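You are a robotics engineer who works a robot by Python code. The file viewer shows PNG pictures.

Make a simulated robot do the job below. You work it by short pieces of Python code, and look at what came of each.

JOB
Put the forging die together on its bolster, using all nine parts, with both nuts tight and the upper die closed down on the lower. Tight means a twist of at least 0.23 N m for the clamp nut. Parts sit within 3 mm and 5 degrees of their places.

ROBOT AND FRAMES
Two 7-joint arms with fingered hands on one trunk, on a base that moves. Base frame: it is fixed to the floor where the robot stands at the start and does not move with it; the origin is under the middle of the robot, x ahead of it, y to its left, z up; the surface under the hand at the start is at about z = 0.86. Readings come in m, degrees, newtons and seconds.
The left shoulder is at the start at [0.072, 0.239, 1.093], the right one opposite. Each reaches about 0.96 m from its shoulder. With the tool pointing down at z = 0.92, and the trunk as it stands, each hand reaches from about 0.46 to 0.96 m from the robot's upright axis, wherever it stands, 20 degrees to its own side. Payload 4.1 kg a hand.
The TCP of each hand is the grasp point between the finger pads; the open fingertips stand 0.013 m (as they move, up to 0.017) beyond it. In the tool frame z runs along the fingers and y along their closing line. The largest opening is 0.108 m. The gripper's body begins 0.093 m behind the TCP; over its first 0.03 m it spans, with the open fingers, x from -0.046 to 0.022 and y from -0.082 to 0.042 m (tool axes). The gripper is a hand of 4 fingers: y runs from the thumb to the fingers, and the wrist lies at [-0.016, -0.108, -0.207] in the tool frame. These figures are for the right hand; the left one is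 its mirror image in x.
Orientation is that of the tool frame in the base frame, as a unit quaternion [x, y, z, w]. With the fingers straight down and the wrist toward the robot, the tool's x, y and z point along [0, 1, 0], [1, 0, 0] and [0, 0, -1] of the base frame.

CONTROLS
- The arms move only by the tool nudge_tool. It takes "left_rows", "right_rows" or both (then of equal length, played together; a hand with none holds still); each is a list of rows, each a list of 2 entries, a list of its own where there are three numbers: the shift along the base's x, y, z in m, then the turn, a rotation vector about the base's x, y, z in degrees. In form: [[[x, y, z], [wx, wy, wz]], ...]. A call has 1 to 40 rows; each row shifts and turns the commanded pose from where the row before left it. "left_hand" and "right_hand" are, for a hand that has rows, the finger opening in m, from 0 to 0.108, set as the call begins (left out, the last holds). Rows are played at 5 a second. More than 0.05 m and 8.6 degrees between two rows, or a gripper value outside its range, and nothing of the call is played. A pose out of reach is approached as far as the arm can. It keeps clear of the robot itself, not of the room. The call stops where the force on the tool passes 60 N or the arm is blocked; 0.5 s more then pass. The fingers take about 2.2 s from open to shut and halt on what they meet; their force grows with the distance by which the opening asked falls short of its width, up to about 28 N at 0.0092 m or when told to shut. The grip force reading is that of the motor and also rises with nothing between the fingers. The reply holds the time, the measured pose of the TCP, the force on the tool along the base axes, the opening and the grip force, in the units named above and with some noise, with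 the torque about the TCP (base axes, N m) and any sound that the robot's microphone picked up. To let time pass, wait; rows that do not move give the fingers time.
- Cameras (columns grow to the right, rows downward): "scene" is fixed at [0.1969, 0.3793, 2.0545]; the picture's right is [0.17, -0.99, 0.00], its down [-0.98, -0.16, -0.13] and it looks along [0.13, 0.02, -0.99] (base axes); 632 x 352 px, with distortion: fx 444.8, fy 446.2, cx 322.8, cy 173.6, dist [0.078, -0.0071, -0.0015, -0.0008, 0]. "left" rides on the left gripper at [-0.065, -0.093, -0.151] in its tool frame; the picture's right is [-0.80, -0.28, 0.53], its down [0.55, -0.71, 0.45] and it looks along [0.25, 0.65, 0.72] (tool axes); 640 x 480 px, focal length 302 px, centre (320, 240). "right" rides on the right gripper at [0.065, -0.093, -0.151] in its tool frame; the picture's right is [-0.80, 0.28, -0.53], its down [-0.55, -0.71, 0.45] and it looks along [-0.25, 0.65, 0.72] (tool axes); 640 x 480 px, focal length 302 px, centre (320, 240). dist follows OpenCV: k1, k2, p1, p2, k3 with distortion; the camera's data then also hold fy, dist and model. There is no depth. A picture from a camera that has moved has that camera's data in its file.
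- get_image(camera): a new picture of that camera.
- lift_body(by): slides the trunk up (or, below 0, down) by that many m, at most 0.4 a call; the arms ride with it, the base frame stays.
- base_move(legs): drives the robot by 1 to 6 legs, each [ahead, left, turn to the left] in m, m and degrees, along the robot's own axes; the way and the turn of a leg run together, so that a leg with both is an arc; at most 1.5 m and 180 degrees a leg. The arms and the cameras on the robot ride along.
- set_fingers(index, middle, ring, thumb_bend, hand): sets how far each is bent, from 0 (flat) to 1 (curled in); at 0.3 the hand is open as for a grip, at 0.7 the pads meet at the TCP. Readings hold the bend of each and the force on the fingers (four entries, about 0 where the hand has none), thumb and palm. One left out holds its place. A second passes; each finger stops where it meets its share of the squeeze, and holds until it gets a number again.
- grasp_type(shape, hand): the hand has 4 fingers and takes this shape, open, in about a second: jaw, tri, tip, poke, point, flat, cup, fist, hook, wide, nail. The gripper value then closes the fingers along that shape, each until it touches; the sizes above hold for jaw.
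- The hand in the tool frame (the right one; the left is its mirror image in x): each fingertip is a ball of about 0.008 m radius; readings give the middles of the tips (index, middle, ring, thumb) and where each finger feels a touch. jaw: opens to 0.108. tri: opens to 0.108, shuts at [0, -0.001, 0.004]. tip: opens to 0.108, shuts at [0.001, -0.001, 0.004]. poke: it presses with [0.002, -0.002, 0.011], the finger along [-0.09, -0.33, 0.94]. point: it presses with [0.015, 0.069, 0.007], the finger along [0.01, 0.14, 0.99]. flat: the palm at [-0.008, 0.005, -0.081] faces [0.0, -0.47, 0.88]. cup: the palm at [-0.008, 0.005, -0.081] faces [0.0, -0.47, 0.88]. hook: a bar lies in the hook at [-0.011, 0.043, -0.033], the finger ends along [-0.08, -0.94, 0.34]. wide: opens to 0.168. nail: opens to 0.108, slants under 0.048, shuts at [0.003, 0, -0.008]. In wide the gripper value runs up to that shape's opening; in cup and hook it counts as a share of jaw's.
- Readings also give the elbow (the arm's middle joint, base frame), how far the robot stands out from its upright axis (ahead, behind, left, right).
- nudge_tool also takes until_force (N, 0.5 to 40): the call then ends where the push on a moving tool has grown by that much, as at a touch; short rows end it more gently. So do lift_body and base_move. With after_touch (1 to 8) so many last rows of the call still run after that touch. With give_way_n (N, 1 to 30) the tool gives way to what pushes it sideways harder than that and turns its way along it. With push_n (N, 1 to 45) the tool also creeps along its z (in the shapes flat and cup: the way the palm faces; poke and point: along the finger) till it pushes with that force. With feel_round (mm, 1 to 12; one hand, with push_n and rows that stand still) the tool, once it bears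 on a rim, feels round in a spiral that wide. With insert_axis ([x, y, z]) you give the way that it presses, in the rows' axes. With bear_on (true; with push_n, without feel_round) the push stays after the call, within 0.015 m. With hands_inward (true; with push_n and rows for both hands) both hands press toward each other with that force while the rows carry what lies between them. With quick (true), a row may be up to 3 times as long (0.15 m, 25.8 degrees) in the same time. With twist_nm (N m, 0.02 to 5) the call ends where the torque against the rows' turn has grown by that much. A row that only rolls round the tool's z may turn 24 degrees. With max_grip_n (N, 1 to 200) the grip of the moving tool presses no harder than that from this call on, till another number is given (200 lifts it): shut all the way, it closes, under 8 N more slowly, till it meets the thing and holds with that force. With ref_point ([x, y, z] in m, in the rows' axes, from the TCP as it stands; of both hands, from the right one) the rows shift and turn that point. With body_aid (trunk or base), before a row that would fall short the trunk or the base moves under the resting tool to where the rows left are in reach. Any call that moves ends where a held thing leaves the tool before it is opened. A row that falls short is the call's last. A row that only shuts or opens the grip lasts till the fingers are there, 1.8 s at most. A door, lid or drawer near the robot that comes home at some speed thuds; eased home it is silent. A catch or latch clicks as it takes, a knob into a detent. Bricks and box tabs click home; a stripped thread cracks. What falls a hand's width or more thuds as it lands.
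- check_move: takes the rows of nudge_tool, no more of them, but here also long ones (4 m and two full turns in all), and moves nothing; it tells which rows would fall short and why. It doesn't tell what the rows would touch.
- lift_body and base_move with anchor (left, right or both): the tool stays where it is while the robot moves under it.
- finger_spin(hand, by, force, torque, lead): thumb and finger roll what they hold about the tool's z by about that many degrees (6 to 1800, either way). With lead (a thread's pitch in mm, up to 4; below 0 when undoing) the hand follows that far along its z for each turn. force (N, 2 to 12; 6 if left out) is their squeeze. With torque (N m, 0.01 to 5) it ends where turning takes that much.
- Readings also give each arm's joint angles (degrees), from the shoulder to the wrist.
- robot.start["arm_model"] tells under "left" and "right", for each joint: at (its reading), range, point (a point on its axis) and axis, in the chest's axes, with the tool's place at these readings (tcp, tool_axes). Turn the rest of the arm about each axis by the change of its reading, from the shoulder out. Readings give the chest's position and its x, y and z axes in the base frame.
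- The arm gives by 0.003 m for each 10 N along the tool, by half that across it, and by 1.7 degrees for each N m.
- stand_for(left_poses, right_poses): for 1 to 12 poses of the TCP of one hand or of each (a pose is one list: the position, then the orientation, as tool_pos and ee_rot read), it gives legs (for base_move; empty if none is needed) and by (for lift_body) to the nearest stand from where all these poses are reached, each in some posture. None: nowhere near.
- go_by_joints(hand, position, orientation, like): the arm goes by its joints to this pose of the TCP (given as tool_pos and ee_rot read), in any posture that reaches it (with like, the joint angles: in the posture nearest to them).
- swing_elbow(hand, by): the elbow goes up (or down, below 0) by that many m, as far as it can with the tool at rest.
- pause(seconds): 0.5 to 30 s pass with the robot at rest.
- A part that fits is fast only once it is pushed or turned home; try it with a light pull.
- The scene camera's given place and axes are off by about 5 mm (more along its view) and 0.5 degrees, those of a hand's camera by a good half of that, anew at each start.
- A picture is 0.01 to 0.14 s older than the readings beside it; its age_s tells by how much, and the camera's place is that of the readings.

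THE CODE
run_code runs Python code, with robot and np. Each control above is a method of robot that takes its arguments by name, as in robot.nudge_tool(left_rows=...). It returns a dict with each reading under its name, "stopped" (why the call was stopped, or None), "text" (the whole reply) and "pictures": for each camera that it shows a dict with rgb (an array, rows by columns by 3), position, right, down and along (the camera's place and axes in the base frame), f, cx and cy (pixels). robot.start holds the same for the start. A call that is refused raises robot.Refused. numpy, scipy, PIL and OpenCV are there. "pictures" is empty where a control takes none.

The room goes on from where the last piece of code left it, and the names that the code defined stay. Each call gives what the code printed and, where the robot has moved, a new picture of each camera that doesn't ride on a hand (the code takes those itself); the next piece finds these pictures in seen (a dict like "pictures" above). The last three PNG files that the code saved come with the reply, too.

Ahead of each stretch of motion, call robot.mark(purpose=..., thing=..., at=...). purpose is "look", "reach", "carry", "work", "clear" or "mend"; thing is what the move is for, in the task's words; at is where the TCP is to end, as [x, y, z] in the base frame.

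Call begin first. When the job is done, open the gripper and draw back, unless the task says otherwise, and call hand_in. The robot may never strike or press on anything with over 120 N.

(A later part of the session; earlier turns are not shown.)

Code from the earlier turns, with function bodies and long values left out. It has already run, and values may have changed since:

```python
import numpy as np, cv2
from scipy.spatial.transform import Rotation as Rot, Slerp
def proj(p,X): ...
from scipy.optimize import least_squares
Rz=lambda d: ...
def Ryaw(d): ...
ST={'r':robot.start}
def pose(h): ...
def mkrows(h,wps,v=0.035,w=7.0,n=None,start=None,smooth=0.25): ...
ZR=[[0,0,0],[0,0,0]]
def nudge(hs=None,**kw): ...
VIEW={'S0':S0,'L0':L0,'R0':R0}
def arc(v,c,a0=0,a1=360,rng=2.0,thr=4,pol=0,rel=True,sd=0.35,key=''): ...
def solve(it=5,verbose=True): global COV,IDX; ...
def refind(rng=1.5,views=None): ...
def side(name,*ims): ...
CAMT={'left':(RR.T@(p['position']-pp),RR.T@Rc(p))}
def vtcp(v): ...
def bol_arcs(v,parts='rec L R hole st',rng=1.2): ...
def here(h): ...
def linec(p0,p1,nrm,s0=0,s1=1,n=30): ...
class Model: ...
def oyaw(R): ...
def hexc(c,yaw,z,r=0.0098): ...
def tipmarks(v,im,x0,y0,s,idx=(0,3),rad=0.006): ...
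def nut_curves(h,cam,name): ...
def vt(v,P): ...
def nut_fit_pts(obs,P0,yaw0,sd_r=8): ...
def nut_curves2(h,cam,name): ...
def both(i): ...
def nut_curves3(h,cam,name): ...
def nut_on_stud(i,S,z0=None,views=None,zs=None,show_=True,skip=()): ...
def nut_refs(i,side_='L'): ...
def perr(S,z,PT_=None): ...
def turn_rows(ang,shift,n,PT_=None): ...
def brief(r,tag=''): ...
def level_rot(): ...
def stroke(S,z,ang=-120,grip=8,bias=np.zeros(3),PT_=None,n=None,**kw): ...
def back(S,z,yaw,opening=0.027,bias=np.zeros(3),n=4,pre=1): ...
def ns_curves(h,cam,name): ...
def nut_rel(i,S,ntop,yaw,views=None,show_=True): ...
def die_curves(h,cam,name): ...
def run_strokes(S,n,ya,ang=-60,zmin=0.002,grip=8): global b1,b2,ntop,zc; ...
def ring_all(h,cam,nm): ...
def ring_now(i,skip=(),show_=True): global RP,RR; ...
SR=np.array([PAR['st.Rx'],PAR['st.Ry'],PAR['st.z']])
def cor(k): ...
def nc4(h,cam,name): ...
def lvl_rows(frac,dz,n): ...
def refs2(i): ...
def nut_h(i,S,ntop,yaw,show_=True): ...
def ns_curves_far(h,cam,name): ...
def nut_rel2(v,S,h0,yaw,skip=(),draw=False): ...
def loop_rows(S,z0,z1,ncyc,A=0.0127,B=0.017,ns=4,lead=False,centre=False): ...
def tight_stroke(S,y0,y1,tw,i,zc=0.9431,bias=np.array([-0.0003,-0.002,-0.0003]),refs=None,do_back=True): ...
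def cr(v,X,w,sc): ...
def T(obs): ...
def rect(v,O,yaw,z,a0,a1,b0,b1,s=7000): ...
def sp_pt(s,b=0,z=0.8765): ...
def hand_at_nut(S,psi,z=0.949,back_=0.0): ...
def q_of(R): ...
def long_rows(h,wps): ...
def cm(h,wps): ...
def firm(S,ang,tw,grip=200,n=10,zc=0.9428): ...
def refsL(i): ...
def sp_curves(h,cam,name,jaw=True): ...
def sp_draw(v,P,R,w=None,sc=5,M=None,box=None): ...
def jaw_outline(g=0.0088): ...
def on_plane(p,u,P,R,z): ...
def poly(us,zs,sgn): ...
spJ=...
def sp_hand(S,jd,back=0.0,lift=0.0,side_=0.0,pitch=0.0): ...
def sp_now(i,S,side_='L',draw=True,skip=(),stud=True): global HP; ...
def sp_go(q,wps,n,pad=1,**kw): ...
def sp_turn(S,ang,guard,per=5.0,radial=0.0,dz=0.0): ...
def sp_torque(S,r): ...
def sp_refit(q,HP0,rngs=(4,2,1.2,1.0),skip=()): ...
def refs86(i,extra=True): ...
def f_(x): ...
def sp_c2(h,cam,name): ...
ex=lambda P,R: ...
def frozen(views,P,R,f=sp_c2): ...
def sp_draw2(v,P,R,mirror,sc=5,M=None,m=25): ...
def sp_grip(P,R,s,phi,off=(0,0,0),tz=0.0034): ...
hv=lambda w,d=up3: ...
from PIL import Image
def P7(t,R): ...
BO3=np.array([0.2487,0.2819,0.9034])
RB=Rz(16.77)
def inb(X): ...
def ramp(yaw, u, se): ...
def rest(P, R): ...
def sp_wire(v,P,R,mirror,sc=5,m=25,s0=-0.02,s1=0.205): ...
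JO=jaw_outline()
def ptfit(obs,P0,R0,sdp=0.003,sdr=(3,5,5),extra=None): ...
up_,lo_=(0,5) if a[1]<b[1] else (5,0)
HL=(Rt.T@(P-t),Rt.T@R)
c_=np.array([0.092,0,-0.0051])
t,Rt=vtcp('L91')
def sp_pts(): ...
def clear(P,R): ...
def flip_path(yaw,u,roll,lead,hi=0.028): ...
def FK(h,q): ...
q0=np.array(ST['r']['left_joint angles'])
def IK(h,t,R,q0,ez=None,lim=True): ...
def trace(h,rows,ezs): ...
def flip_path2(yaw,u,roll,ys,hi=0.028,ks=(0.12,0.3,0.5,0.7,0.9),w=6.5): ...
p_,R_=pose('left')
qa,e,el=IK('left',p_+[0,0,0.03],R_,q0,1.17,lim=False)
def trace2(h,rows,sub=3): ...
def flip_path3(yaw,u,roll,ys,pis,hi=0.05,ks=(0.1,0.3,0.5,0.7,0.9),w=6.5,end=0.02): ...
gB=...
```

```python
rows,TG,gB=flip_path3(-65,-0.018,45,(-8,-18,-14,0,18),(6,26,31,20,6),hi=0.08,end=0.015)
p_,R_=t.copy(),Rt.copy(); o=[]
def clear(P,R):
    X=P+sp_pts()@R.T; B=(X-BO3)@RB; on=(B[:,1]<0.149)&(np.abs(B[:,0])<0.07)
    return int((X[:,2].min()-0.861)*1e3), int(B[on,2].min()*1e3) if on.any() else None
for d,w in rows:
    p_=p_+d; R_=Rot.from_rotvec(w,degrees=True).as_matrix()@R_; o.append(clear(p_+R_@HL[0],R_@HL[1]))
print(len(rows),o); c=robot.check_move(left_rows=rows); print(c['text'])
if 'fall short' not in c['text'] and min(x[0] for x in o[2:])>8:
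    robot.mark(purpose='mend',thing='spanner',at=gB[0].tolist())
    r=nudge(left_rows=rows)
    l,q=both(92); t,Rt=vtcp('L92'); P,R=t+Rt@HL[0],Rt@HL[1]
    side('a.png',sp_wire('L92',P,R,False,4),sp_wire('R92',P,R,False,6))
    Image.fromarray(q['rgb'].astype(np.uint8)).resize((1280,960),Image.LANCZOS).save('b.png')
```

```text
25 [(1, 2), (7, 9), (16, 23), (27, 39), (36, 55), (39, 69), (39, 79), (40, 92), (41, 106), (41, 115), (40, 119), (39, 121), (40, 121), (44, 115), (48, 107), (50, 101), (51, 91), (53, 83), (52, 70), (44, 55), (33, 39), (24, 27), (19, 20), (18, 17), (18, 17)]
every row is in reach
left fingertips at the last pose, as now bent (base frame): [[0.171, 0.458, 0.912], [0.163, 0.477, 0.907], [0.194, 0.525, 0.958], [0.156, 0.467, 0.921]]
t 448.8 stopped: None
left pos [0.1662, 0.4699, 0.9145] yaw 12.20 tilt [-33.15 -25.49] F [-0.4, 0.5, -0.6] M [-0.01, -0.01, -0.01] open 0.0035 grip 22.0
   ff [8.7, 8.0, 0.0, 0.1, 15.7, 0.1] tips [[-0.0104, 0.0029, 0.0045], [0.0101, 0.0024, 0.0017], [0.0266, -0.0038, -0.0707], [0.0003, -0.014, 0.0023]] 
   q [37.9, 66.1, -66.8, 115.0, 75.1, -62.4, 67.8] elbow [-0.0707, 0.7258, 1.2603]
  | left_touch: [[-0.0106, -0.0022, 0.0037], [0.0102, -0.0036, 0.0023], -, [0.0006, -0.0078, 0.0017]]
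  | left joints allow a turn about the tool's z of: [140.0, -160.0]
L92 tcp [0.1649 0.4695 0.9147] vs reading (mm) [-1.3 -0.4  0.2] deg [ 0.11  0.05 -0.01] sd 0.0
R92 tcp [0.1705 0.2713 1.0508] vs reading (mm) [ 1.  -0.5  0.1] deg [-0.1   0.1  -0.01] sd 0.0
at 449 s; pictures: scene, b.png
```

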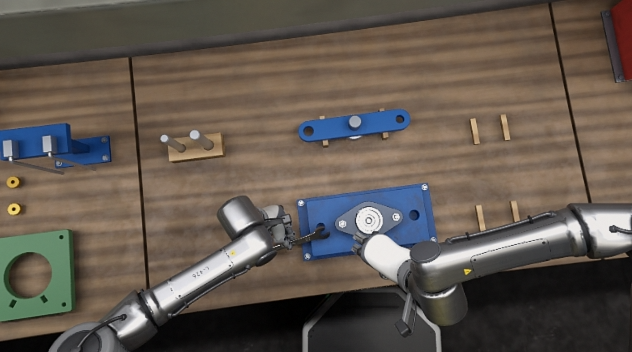

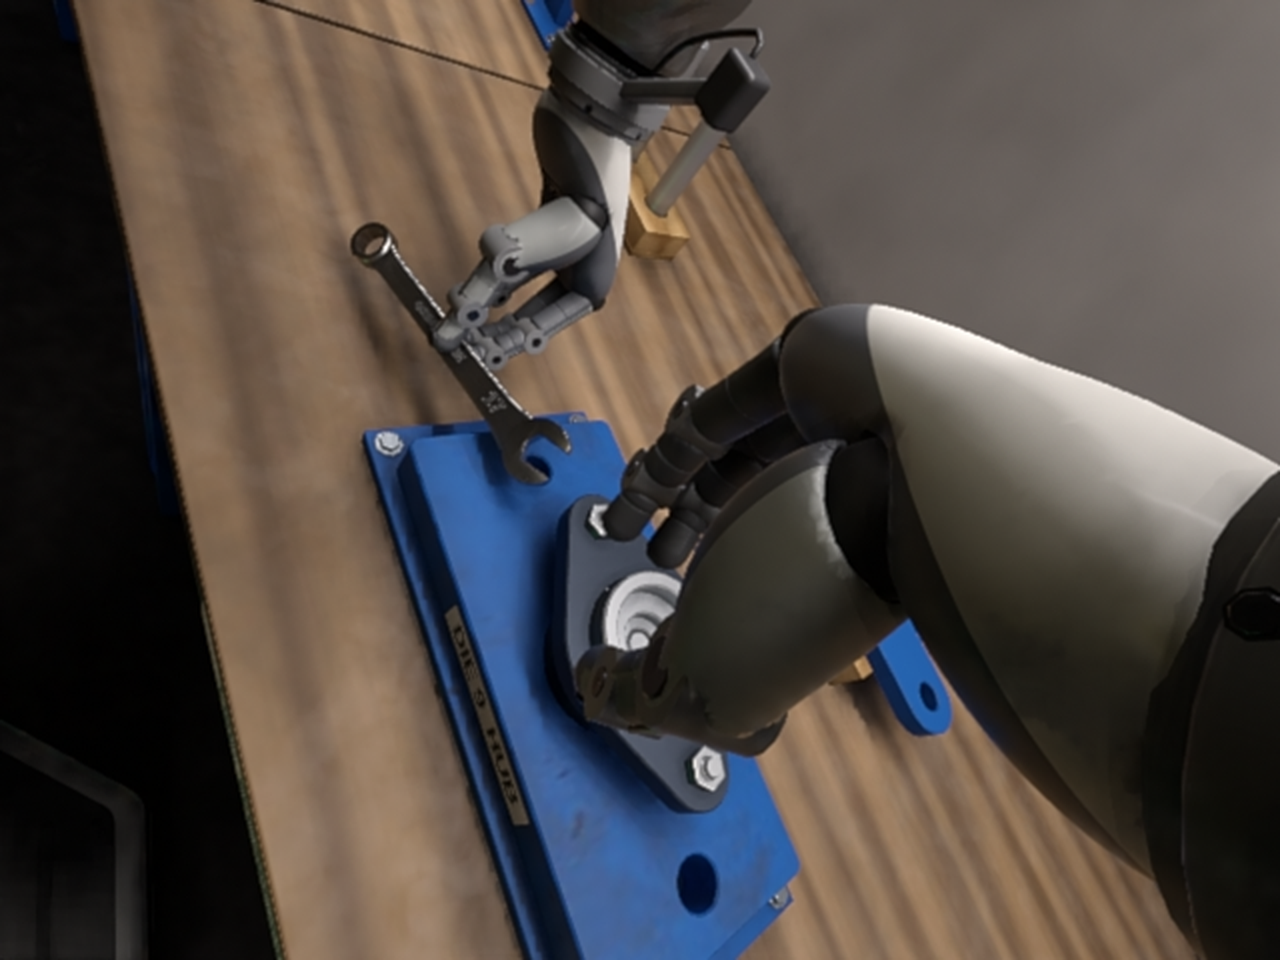

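```python
side('c.png',sp_wire('L92',P,R,False,4),sp_wire('R92',P,R,False,5)); print(clear(P,R))
```

```text
(18, 18)
at 449 s; pictures: none, as the robot has not moved
```

```python
A=sp_wire('L92',P,R,False,3); B=sp_wire('R92',P,R,False,5); print(A.shape,B.shape); side('a.png',A); side('b.png',B)
```

```text
(702, 1092, 3) (870, 730, 3)
at 449 s; pictures: a.png, b.png
```

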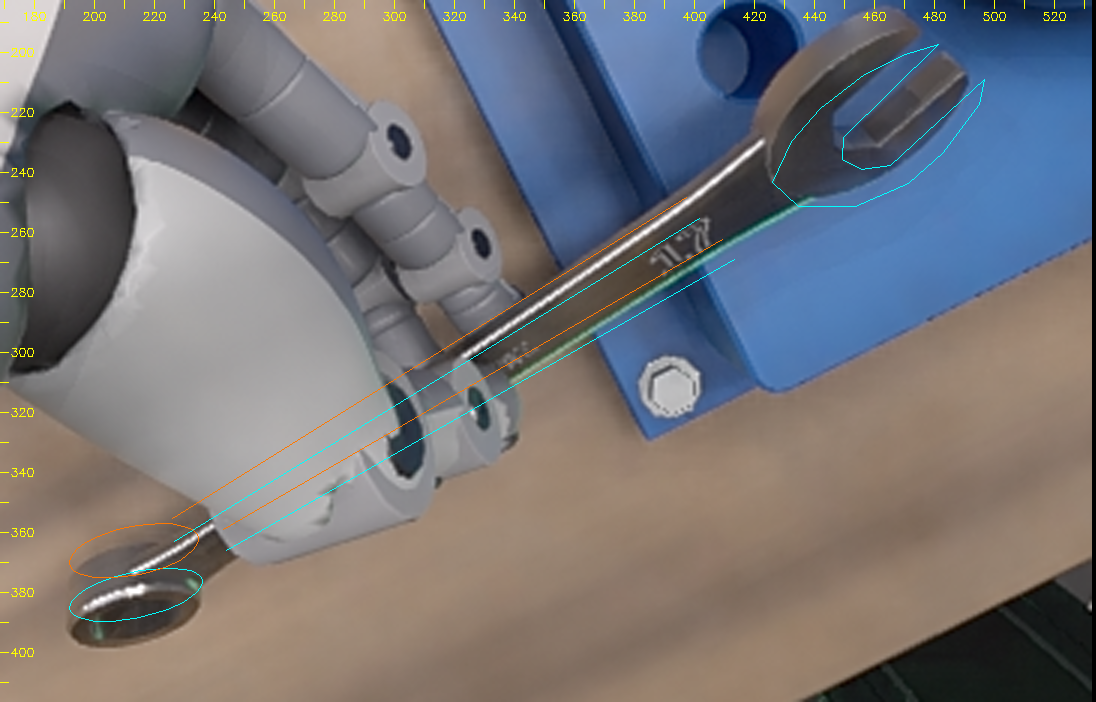

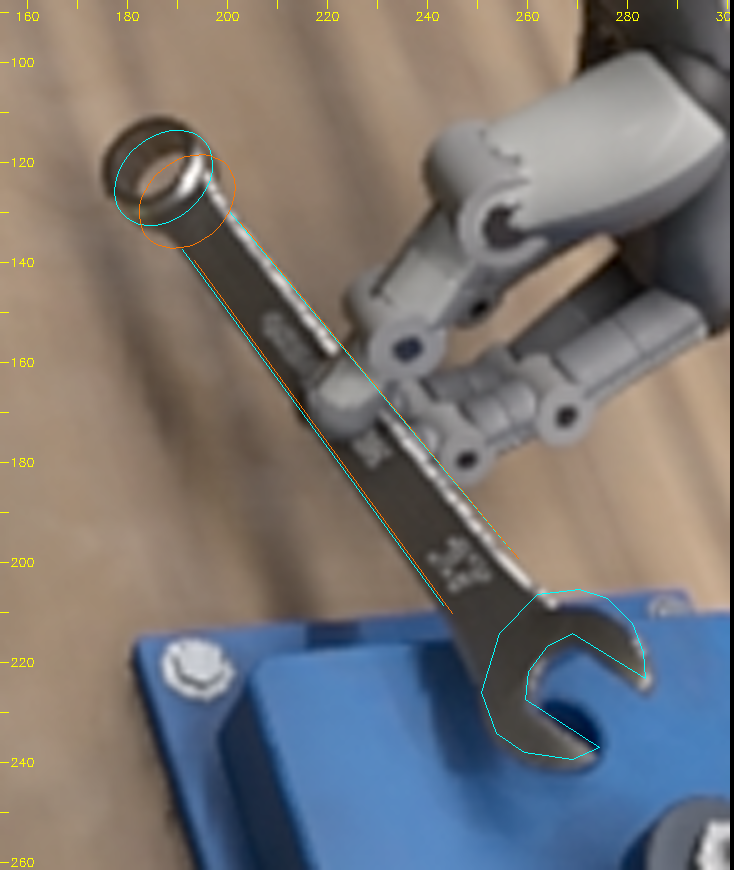

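```python
obs=[('L92',np.zeros(3),(213,389.5)),('L92',JO[up_],(475,194)),('L92',JO[lo_],(491,208)),('R92',np.zeros(3),(185.3,120.3)),('R92',JO[up_],(284.5,225)),('R92',JO[lo_],(274,239.5))]
P,R=ptfit(obs,P,R); HL=(Rt.T@(P-t),Rt.T@R); print('centre in tool',((HL[0]+HL[1]@c_)*1e3).round(1),'pitch',np.degrees(np.arcsin(R[2,0])),'yaw',oyaw(R),clear(P,R))
Rs=TG[1]@Rot.from_euler('y',0.4,degrees=True).as_matrix()@Rot.from_euler('x',43,degrees=True).as_matrix()
Cs=TG[0]+TG[1]@(c_+[0,-0.003,0.0062]); Rg=Rs@HL[1].T; tg=Cs-Rg@(HL[0]+HL[1]@c_); print(clear(tg+Rg@HL[0],Rs),tg-t)
r=nudge(left_rows=mkrows('left',[(tg,Rg)],n=5,start=(t,Rt))+[ZR],until_force=3)
r=nudge(left_rows=[ZR]*5,left_hand=0.046)
l,q=both(93); side('a.png',sp_wire('L93',*TG,False,3)); side('b.png',sp_wire('R93',*TG,False,5))
```

```text
[ 0.1 -0.3  0.3  0.4 -0.1 -1.1 -0.1 -0.6 -1.2  0.3 -0.1 -0.9 -0.4  0.1  0.1 -1.   0.5 -0.2]
centre in tool [ 1.8 -5.9  3.3] pitch 11.744132912544758 yaw -63.793118750125515 (23, 16)
(2, 1) [ 0.0032  0.0003 -0.0172]
t 450.5 stopped: None
left pos [0.1676, 0.4708, 0.8973] yaw 9.88 tilt [-32.29 -26.22] F [-0.2, 0.3, -0.8] M [-0.02, -0.04, -0.01] open 0.0037 grip 22.0
   ff [8.4, 8.1, 0.0, 0.0, 15.7, 0.0] tips [[-0.0104, 0.0029, 0.0045], [0.0101, 0.0024, 0.0017], [0.0266, -0.0038, -0.0707], [0.0003, -0.014, 0.0023]] 
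   q [36.4, 65.1, -66.8, 112.6, 74.5, -59.4, 64.5] elbow [-0.0753, 0.7239, 1.2514]
  | left_touch: [[-0.01, -0.0028, 0.0036], [0.0106, -0.0031, 0.0016], -, [0.0, -0.008, 0.0019]]
  | left joints allow a turn about the tool's z of: [130.0, -160.0]
t 452.9 stopped: None
left pos [0.1676, 0.4708, 0.8972] yaw 9.88 tilt [-32.29 -26.22] F [0.2, 0.3, 0.2] M [0.0, 0.02, -0.01] open 0.0466 grip 0.0
   ff [0.0, 0.0, 0.0, 0.1, 0.1, 0.1] tips [[-0.0092, 0.031, 0.0037], [0.0089, 0.0299, 0.0036], [0.0268, -0.0077, -0.0598], [0.0028, -0.0308, 0.0022]] 
   q [36.4, 65.0, -66.8, 112.5, 74.6, -59.4, 64.5] elbow [-0.0753, 0.7239, 1.2514]
  | left joints allow a turn about the tool's z of: [130.0, -160.0]
L93 tcp [0.168  0.4706 0.8974] vs reading (mm) [ 0.4 -0.2  0.2] deg [ 0.05  0.05 -0.07] sd 0.0
R93 tcp [0.1704 0.2712 1.0508] vs reading (mm) [ 0.9 -0.5  0.1] deg [-0.1   0.1  -0.02] sd 0.0
at 453 s; pictures: scene, a.png, b.png
```

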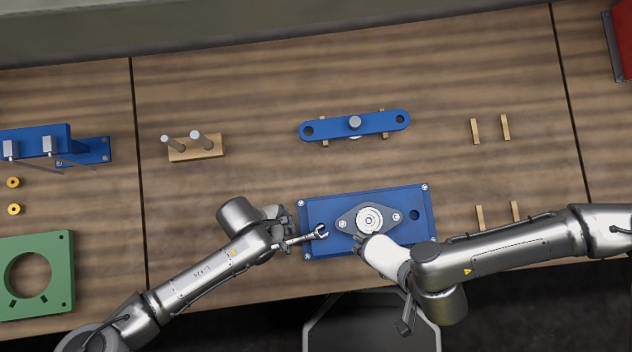

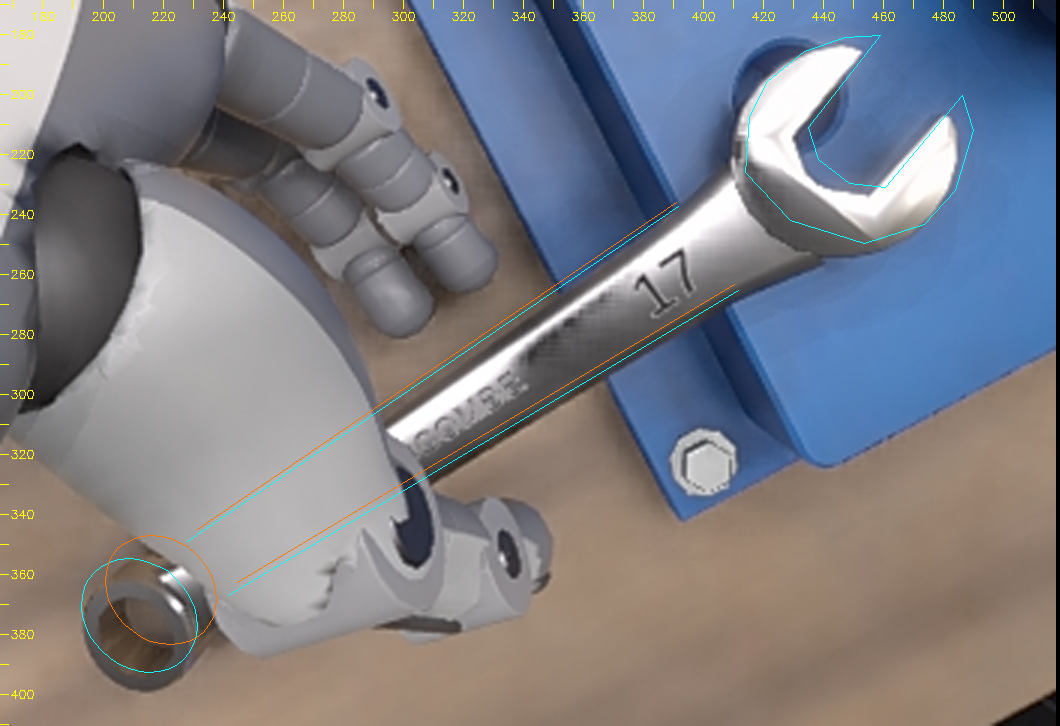

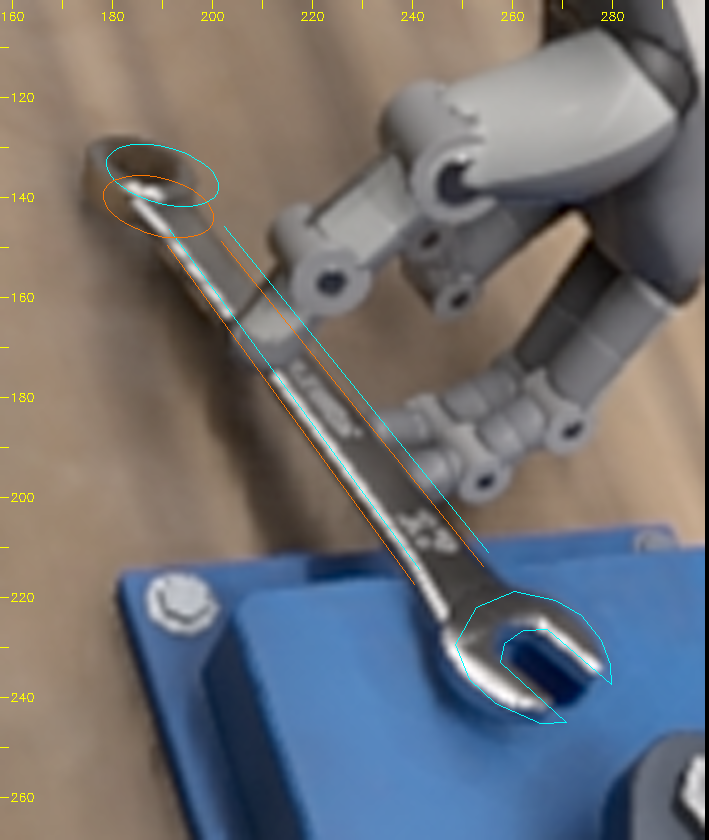

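```python
bol_arcs('R93','R',1.5); arc('R93','up.hR',0,360,2); arc('R93','st.R',-90,90,2.5,pol=-1); arc('L93','st.L',0,360,2.5,pol=-1)
solve(2,verbose=False); refind(1.2,['R93','L93']); solve(1,verbose=8)
obs=[('L93',np.zeros(3),(212.5,380.5)),('L93',JO[up_],(453,185)),('L93',JO[lo_],(481,206)),('R93',np.zeros(3),(185.5,134))]
P,R=ptfit(obs,*TG,sdp=0.01,sdr=(5,5,5),extra=rest)
for it in range(2):
    spF=frozen(['R93','L93'],P,R); P,R=spF.fit(['R93','L93'],P,R,sd_p=(0.002,)*3,sd_r=(3,3,3),rngs=(2,1.3,1.0),thr=3,extra=rest,skip=('hf',))
print(rest(P,R),np.degrees([R[2,0],R[2,1]])); RP=(P,R)
side('a.png',sp_wire('L93',*RP,False,3)); side('b.png',sp_wire('R93',*RP,False,5))
def simcam(h,t,R):
    tc,Rtc=CAMT[h]; M=R@Rtc; p=dict(VIEW['L93' if h=='left' else 'R93']); p['position']=t+R@tc; p['right'],p['down'],p['along']=M.T; return p
for pk,yw in (((0.31,0.50,1.06),-70),((0.33,0.46,1.05),-80),((0.33,0.55,1.08),-70)):
    p=simcam('left',np.array(pk),Ryaw(yw)); print(pk,yw,p['position'],proj(p,np.array([[*SR[:2],0.95],[0.172,0.19,0.946],P+R@c_,[0.2139,0.3968,0.9034],[0.2833,0.1671,0.9034]])).round(0).tolist())
```

```text
R88/pB.top:0.45(30) R88/pS.top:0.62(20) L88/up.knob:0.31(48) R93/bo.pRi:0.19(27) R93/bo.pR:0.20(16) R93/up.hR:0.19(29) R93/st.R:0.20(10) L93/st.L:0.30(29)
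[-0.5  0.5  0.4  0.8 -0.  -1.   0.3  0.4 -0.4  0.1 -0.1 -0.3  0.1  0.2 -0.3 -0.2  0.1]
P [0.1231 0.5522 0.875 ] tilt [-2.09 14.27] yaw -63.15 sd mm [0.08 0.13 0.18] deg [0.37 0.77 2.77] [('far0', 43, 0.39), ('bot0', 9, 0.28), ('in', 23, 0.34), ('far0', 43, 0.31), ('bot0', 10, 0.37), ('in', 21, 0.32)]
P [0.1231 0.5522 0.875 ] tilt [-2.15 14.28] yaw -61.97 sd mm [0.08 0.11 0.17] deg [0.33 0.78 2.79] [('far0', 43, 0.37), ('bot0', 11, 0.32), ('in', 23, 0.33), ('far0', 43, 0.32), ('bot0', 4, 0.28), ('bot1', 9, 0.37), ('in', 20, 0.27)]
[1.5332 0.8691 0.1118] [13.6645 -4.6798]
(0.31, 0.5, 1.06) -70 [0.2165 0.5642 1.2111] [[395.0, 114.0], [469.0, 65.0], [573.0, 300.0], [484.0, 235.0], [392.0, 121.0]]
(0.33, 0.46, 1.05) -80 [0.2491 0.5394 1.2011] [[378.0, 133.0], [445.0, 79.0], [612.0, 305.0], [497.0, 246.0], [372.0, 141.0]]
(0.33, 0.55, 1.08) -70 [0.2365 0.6142 1.2311] [[409.0, 96.0], [478.0, 50.0], [575.0, 252.0], [493.0, 200.0], [404.0, 104.0]]
at 453 s; pictures: a.png, b.png
```

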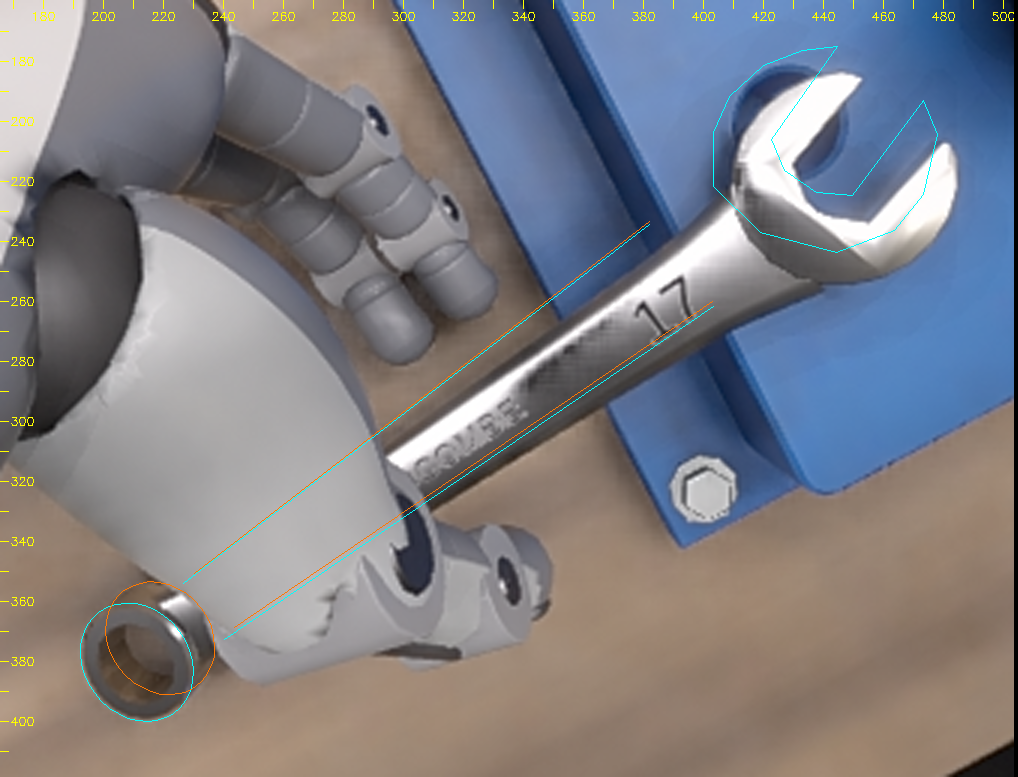

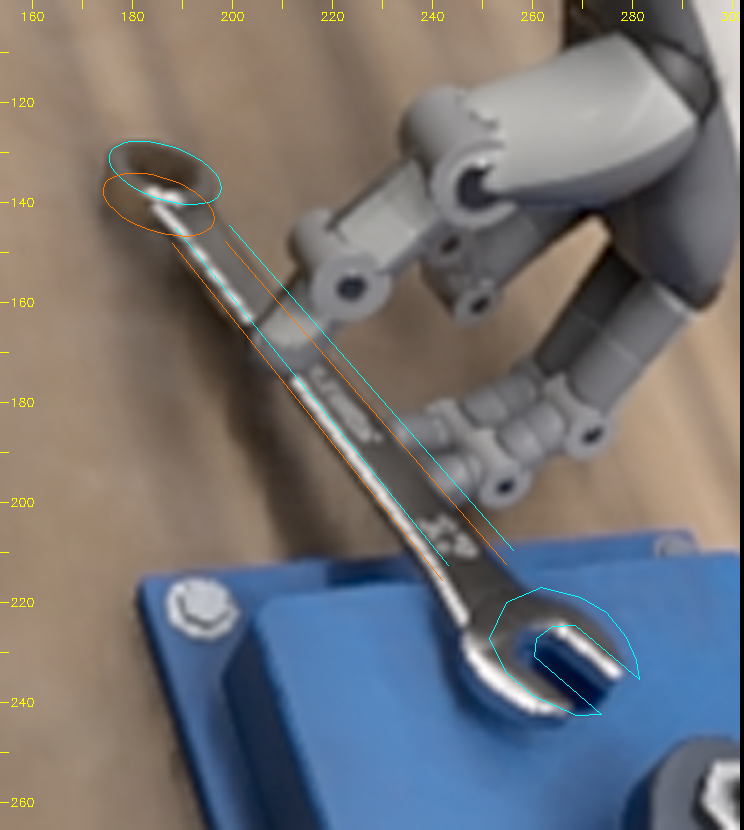

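```python
P,R=ptfit(obs,*TG,sdp=0.01,sdr=(5,5,5),extra=rest)
def sp_c3(rngs_):
    def f(h,cam,name):
        o=[c for c in sp_curves(h,cam,name,jaw='all') if c[0] not in('hn','hf')]
        w=lambda s:h['w']+h['dw']*(s-0.08)/0.06
        for k,(s0,s1,sg) in enumerate(rngs_.get(name,[])):
            pts=[]
            for s in (s0,s1):
                d=np.array([cam[1]-sg*w(s),cam[2]+0.0051]); n=np.array([d[1],-d[0]])/np.linalg.norm(d); n*=np.sign(n[0])*sg   # outward normal of the silhouette
                rr=0.0012; cy=sg*(w(s)-rr); cz=-0.0051+np.sign(n[1])*(0.00225-rr); pts.append([s,cy+rr*n[0],cz+rr*n[1]])
            o.append((f'e{k}',linec(pts[0],pts[1],np.array([0,n[0],n[1]])),0))
        return o
    return f
spG=frozen(['R93','L93'],P,R,sp_c3({'left':[(0.09,0.14,1),(0.09,0.135,-1)],'right':[(0.025,0.05,1),(0.125,0.14,1)]}))
P,R=spG.fit(['R93','L93'],P,R,sd_p=(0.002,)*3,sd_r=(2,2,2),rngs=(2,1.3,1.0),thr=3,extra=rest)
print(rest(P,R),np.degrees([R[2,0],R[2,1]])); RP=(P,R)
side('a.png',sp_wire('L93',*RP,False,3)); side('b.png',sp_wire('R93',*RP,False,5))
```

```text
[-0.5  0.5  0.4  0.8 -0.  -1.   0.3  0.4 -0.4  0.1 -0.1 -0.3  0.1  0.2 -0.3 -0.2  0.1]
P [0.1231 0.5521 0.8751] tilt [-2.44 14.01] yaw -64.19 sd mm [0.04 0.1  0.13] deg [0.23 0.4  0.1 ] [('far0', 42, 0.37), ('bot0', 9, 0.32), ('in', 23, 0.31), ('e0', 28, 0.2), ('e1', 18, 0.35), ('far0', 43, 0.35), ('bot0', 9, 0.34), ('in', 20, 0.25), ('e0', 29, 0.54), ('e1', 30, 0.31)]
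[1.8844 0.7693 0.1486] [13.7115 -3.7904]
at 453 s; pictures: a.png, b.png
```

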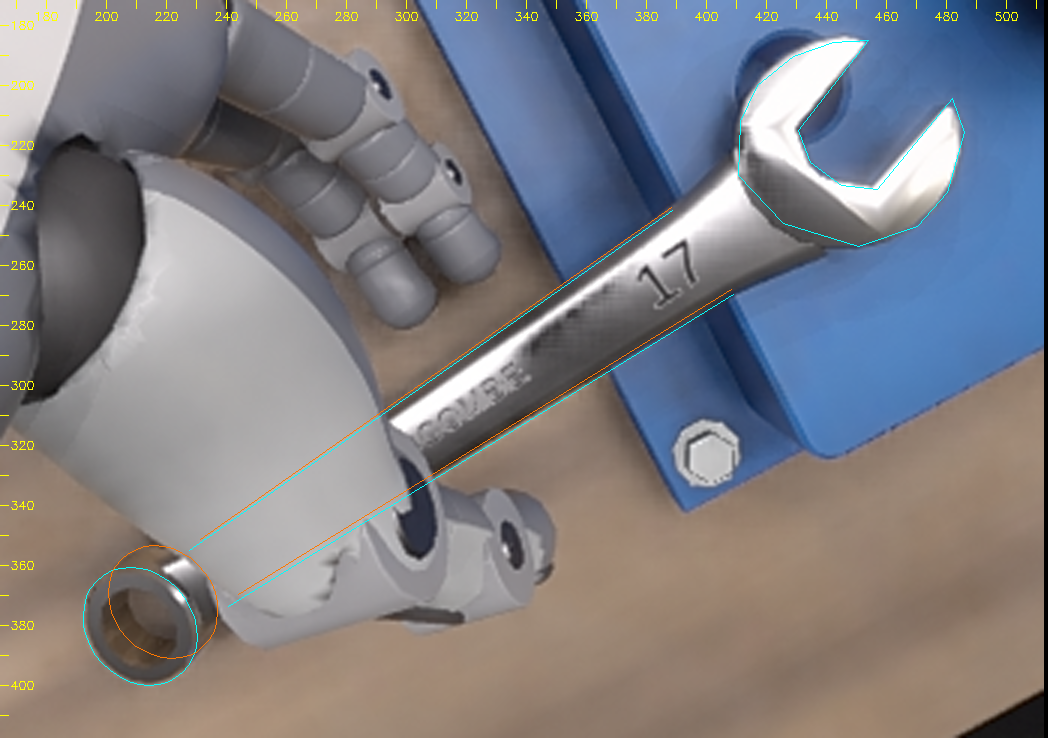

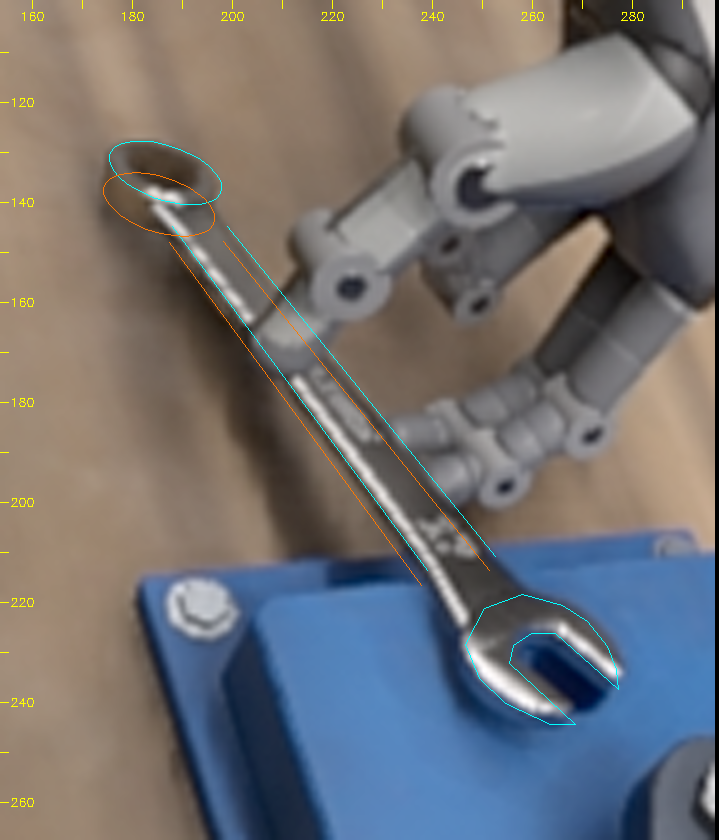

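```python
RP=(RP[0]+[0,0,-0.0004],RP[1]@Rot.from_euler('x',1.0,degrees=True).as_matrix())
def sp_grip2(P,R,s=0.092,phi=2.7,tz=0.0025):
    A=Rot.from_rotvec(R[:,0]*np.radians(phi)).as_matrix(); Rt=A@np.c_[-R[:,0],R[:,1],-R[:,2]]
    return P+R@np.array([s,0,-0.0051])-Rt@[0,-0.002,tz],Rt
g0=sp_grip2(*RP); pre=(g0[0]-g0[1][:,2]*0.025,g0[1])
tl,Rl=here('left'); tr,Rr=here('right'); park=(np.array([0.31,0.52,1.06]),Ryaw(-70)); sl=Slerp([0,1],Rot.from_matrix([Rl,park[1]]))
rl=mkrows('left',[(tl-Rl[:,2]*0.045+[0,0,0.008],sl(0.05).as_matrix()),(np.array([0.26,0.53,1.02]),sl(0.5).as_matrix()),park],n=18,start=(tl,Rl))
rr=[ZR]*8+mkrows('right',[(g0[0]-g0[1][:,2]*0.08+[0,-0.02,0],g0[1]),pre],n=12,start=(tr,Rr))+[ZR]; rl+=[ZR]*(len(rr)-len(rl))
print(max(np.linalg.norm(x[1]) for x in rl),max(np.linalg.norm(x[0]) for x in rr))
c=robot.check_move(left_rows=rl,right_rows=rr); print(c['text'])
if 'fall short' not in c['text']:
    robot.mark(purpose='mend',thing='spanner',at=g0[0].tolist())
    r=nudge(left_rows=rl,right_rows=rr,right_hand=0.03)
    l,q=both(94)
    Image.fromarray(l['rgb'].astype(np.uint8)).resize((1280,960),Image.LANCZOS).save('a.png')
    side('b.png',sp_wire('R94',*RP,False,4))
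```

```text
6.950902412846579 0.027208222569961787
every row is in reach
left fingertips at the last pose, as now bent (base frame): [[0.313, 0.488, 1.055], [0.33, 0.495, 1.055], [0.335, 0.536, 1.119], [0.304, 0.55, 1.056]]
right fingertips at the last pose, as now bent (base frame): [[0.18, 0.494, 0.91], [0.189, 0.478, 0.915], [0.161, 0.462, 0.982], [0.139, 0.462, 0.915]]
t 457.4 stopped: None
left pos [0.3111, 0.5195, 1.0587] yaw -70.19 tilt [-0.05 -0.36] F [-0.7, -0.3, -0.3] M [0.04, 0.06, 0.0] open 0.0466 grip 0.0
   ff [0.0, 0.0, 0.0, 0.1, 0.0, 0.1] tips [[-0.0092, 0.031, 0.0037], [0.0089, 0.0299, 0.0036], [0.0268, -0.0077, -0.0598], [0.0028, -0.0308, 0.0022]] 
   q [47.3, 67.5, -49.4, 103.5, 103.5, -60.3, -44.4] elbow [-0.0398, 0.7288, 1.3084]
right pos [0.1594, 0.4751, 0.9161] yaw 25.99 tilt [  5.86 -12.51] F [0.2, -0.3, 0.7] M [-0.03, 0.0, -0.02] open 0.0288 grip 0.1
   ff [0.1, 0.0, 0.0, 0.0, 0.1, 0.1] tips [[0.0092, 0.0216, 0.004], [-0.0084, 0.0237, 0.0041], [-0.0274, -0.0082, -0.0597], [-0.0013, -0.0233, 0.0035]] 
   q [75.5, -15.4, -88.1, 64.6, -146.2, 84.6, -97.4] elbow [0.1522, 0.1656, 1.2518]
  | left joints allow a turn about the tool's z of: [150.0, -80.0]
  | right joints allow a turn about the tool's z of: [10.0, -60.0]
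L94 tcp [0.3132 0.5205 1.0585] vs reading (mm) [ 2.1  1.  -0.2] deg [0.2  0.   0.08] sd 0.0
R94 tcp [0.1614 0.4731 0.9178] vs reading (mm) [ 2.  -2.   1.7] deg [ 0.01 -0.02  0.  ] sd 0.0
at 457 s; pictures: scene, a.png, b.png
```

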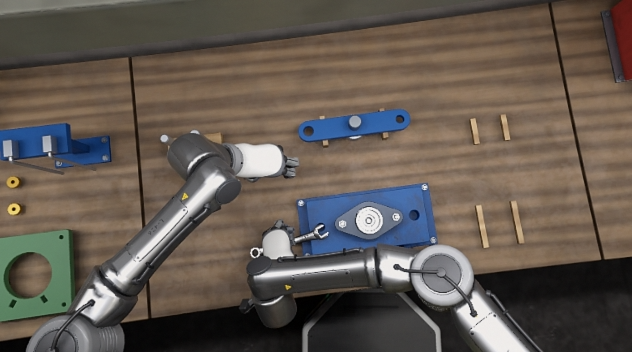

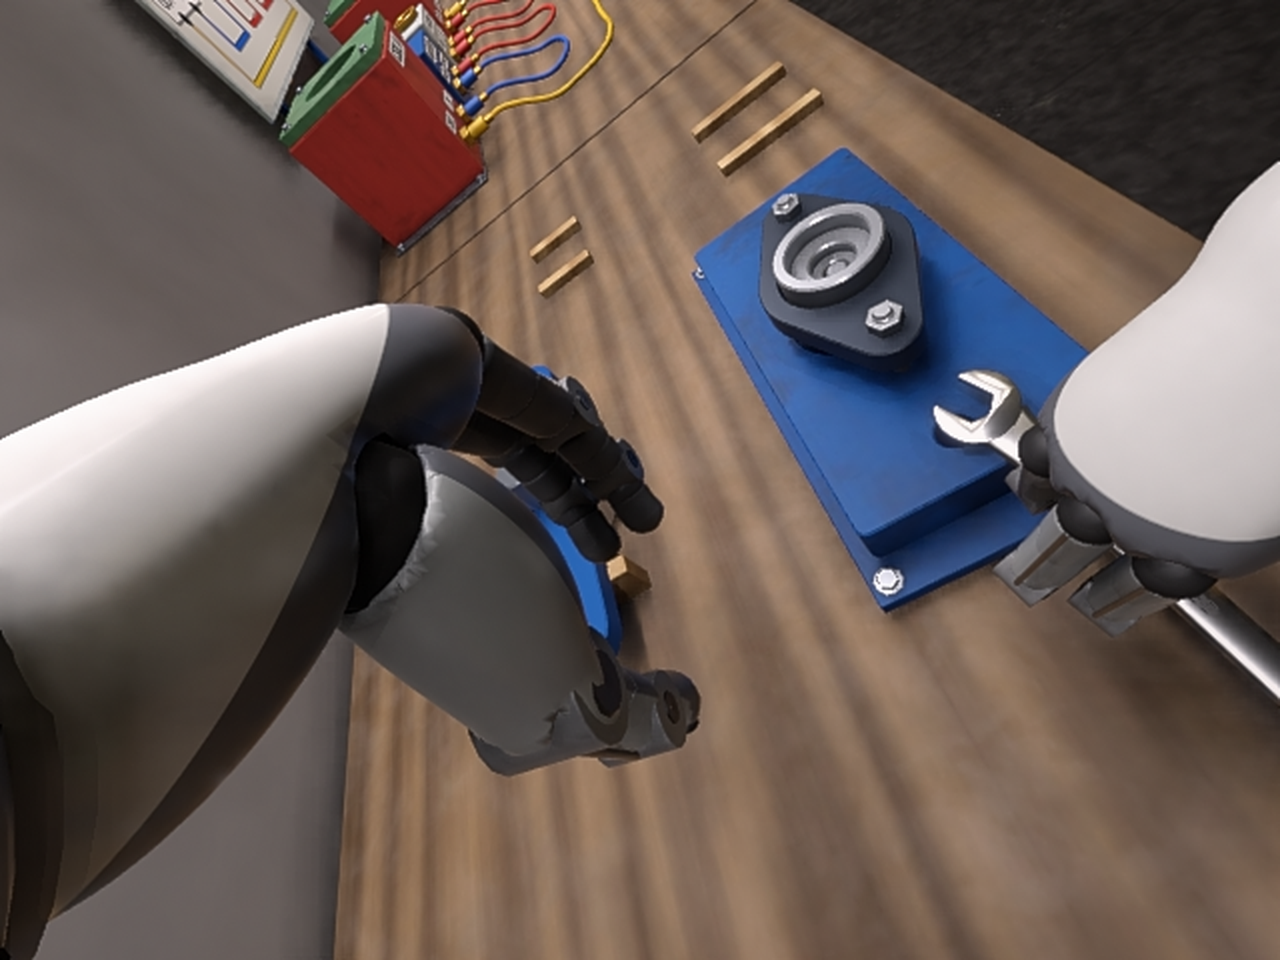

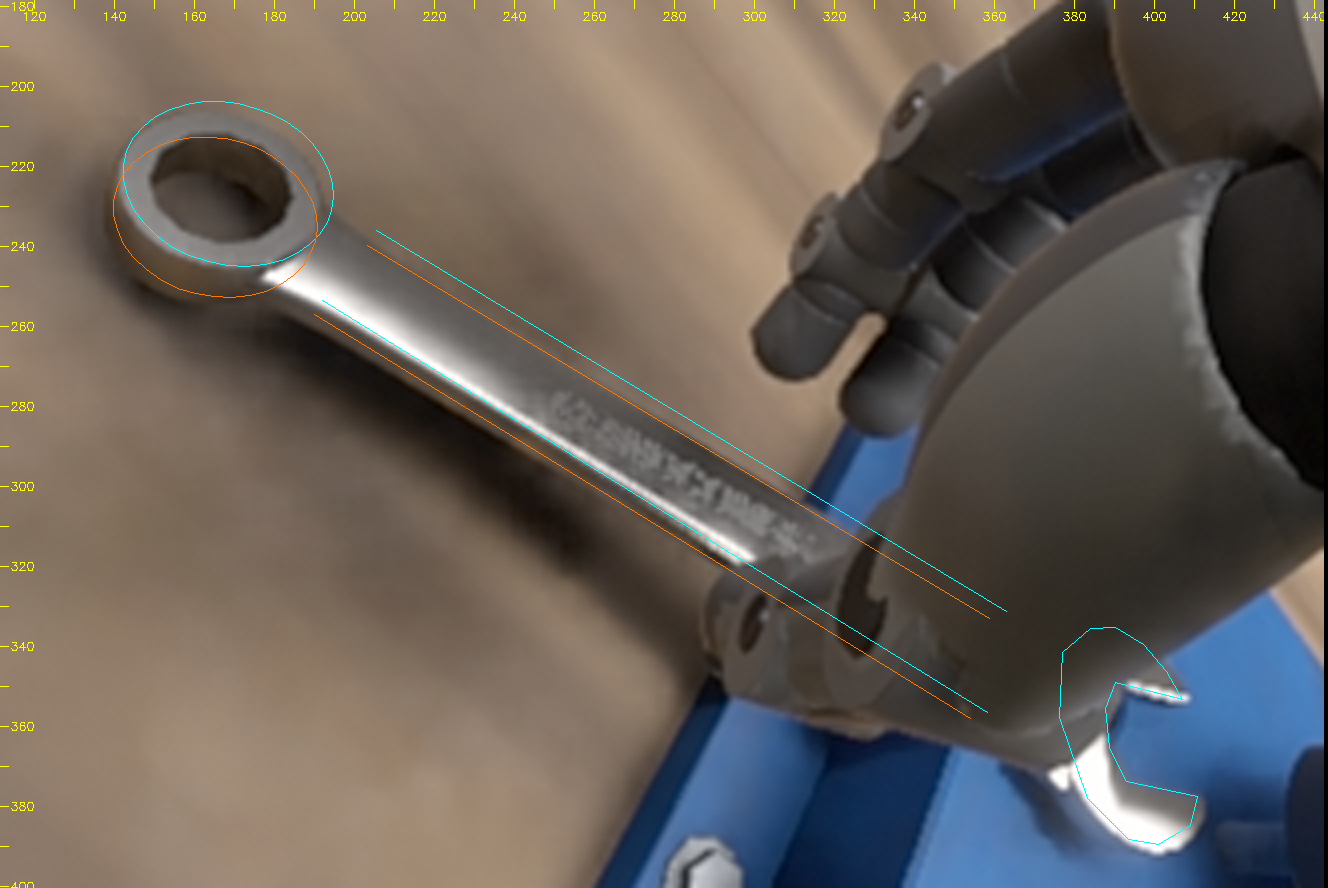

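```python
print(spJ.shape)
t,Rt=vtcp('R94')
P,R=spJ.fit(['R94'],*RP,sd_p=(0.003,)*3,sd_r=(2,2,2),rngs=(3,2,1.3,1.0),thr=3)
def intool(P,R,t,Rt):
    c=Rt.T@(P+R@c_-t); M=Rt.T@R; print('centre in tool',(c*1e3).round(2),'pitch(jaw deeper) %.1f roll(finger side deeper) %.1f yaw %.1f'%tuple(np.degrees([M[2,0],M[2,1],M[1,0]]))); return c,M
intool(P,R,t,Rt); intool(*RP,t,Rt); print(rest(P,R),(P-RP[0])*1e3)
side('a.png',spJ.draw('R94',125,185,435,405,5,PR=(P,R)))
```

```text
{'ro': np.float64(0.01409295656937638), 'ri': np.float64(0.009335152880710133), 'H': np.float64(0.010034471262552122), 'w': np.float64(0.008694307335361022), 'dw': np.float64(0.001015406040495989), 'zt': np.float64(-0.0026499629384273324), 'T': np.float64(0.005)}
P [0.1219 0.5519 0.8732] tilt [-2.66 14.52] yaw -63.90 sd mm [0.23 0.1  0.5 ] deg [0.18 0.31 0.1 ] [('far0', 39, 0.58), ('bot0', 20, 0.22), ('in', 28, 0.27), ('hf', 26, 0.55), ('j_far', 7, 0.19), ('j_in', 16, 0.23), ('j_thr', 8, 0.59), ('j_tip', 12, 0.21)]
centre in tool [ 2.64 -0.59 25.89] pitch(jaw deeper) -0.5 roll(finger side deeper) 3.8 yaw 0.1
centre in tool [ 1.99  0.3  25.38] pitch(jaw deeper) 0.1 roll(finger side deeper) 2.8 yaw -0.2
[-2.1835  0.2378 -0.3639] [-1.2632 -0.234  -1.5273]
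at 457 s; pictures: a.png
```

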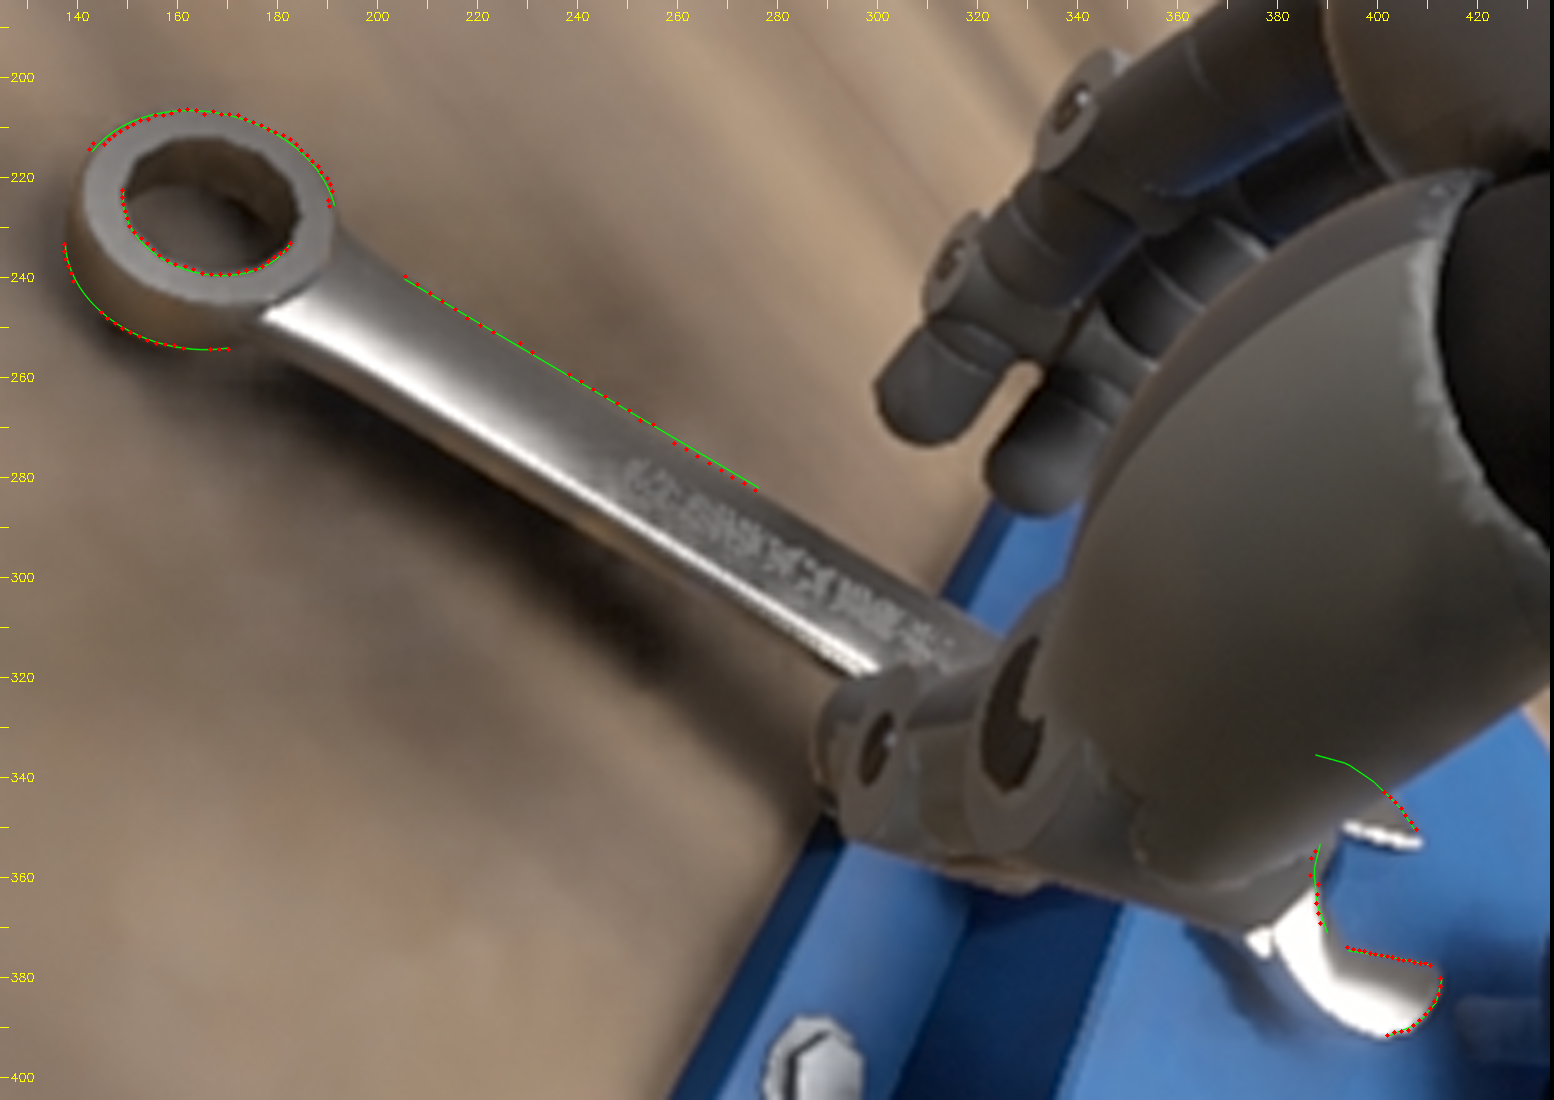

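```python
d=np.array([0.0024,0.0017,0.0232])
r=nudge(right_rows=mkrows('right',[(t+Rt@d,Rt)],n=4,start=(t,Rt))+[ZR],until_force=6)
l,q=both(95); t,Rt=vtcp('R95')
P,R=spJ.fit(['R95'],P,R,sd_p=(0.002,)*3,sd_r=(1,1,1),rngs=(3,2,1.3,1.0),thr=3); c,M=intool(P,R,t,Rt); intool(*RP,t,Rt)
side('a.png',spJ.draw('R95',115,175,445,405,4,PR=(P,R)))
```

```text
t 459.1 stopped: None
right pos [0.1638, 0.474, 0.8938] yaw 25.99 tilt [  5.86 -12.51] F [-0.2, 0.7, 0.3] M [0.01, 0.02, 0.01] open 0.0288 grip 0.1
   ff [0.1, 0.1, 0.0, 0.1, 0.0, 0.1] tips [[0.0092, 0.0216, 0.004], [-0.0084, 0.0237, 0.0041], [-0.0274, -0.0082, -0.0597], [-0.0013, -0.0233, 0.0035]] 
   q [72.8, -16.0, -88.9, 62.2, -148.4, 82.7, -98.1] elbow [0.1476, 0.1627, 1.2314]
  | right joints allow a turn about the tool's z of: [0.0, -60.0]
L95 tcp [0.3118 0.521  1.0585] vs reading (mm) [-0.   0.1  0.4] deg [ 0.07 -0.01 -0.  ] sd 0.0
R95 tcp [0.1635 0.4744 0.8954] vs reading (mm) [-0.3  0.4  1.6] deg [ 0.04 -0.05 -0.04] sd 0.0
P [0.1214 0.5507 0.8734] tilt [-3.7  14.18] yaw -63.07 sd mm [0.02 0.07 0.13] deg [0.12 0.25 0.06] [('far0', 18, 0.35), ('bot0', 7, 0.51), ('in', 14, 0.38), ('hf', 10, 0.6), ('j_far', 16, 0.3), ('j_in', 16, 0.37), ('j_thr', 8, 0.56), ('j_tip', 12, 0.25)]
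centre in tool [-2.25 -3.27  3.66] pitch(jaw deeper) -0.6 roll(finger side deeper) 2.7 yaw 0.9
centre in tool [-1.99 -2.79  3.32] pitch(jaw deeper) 0.1 roll(finger side deeper) 2.8 yaw -0.2
at 459 s; pictures: scene, a.png
```

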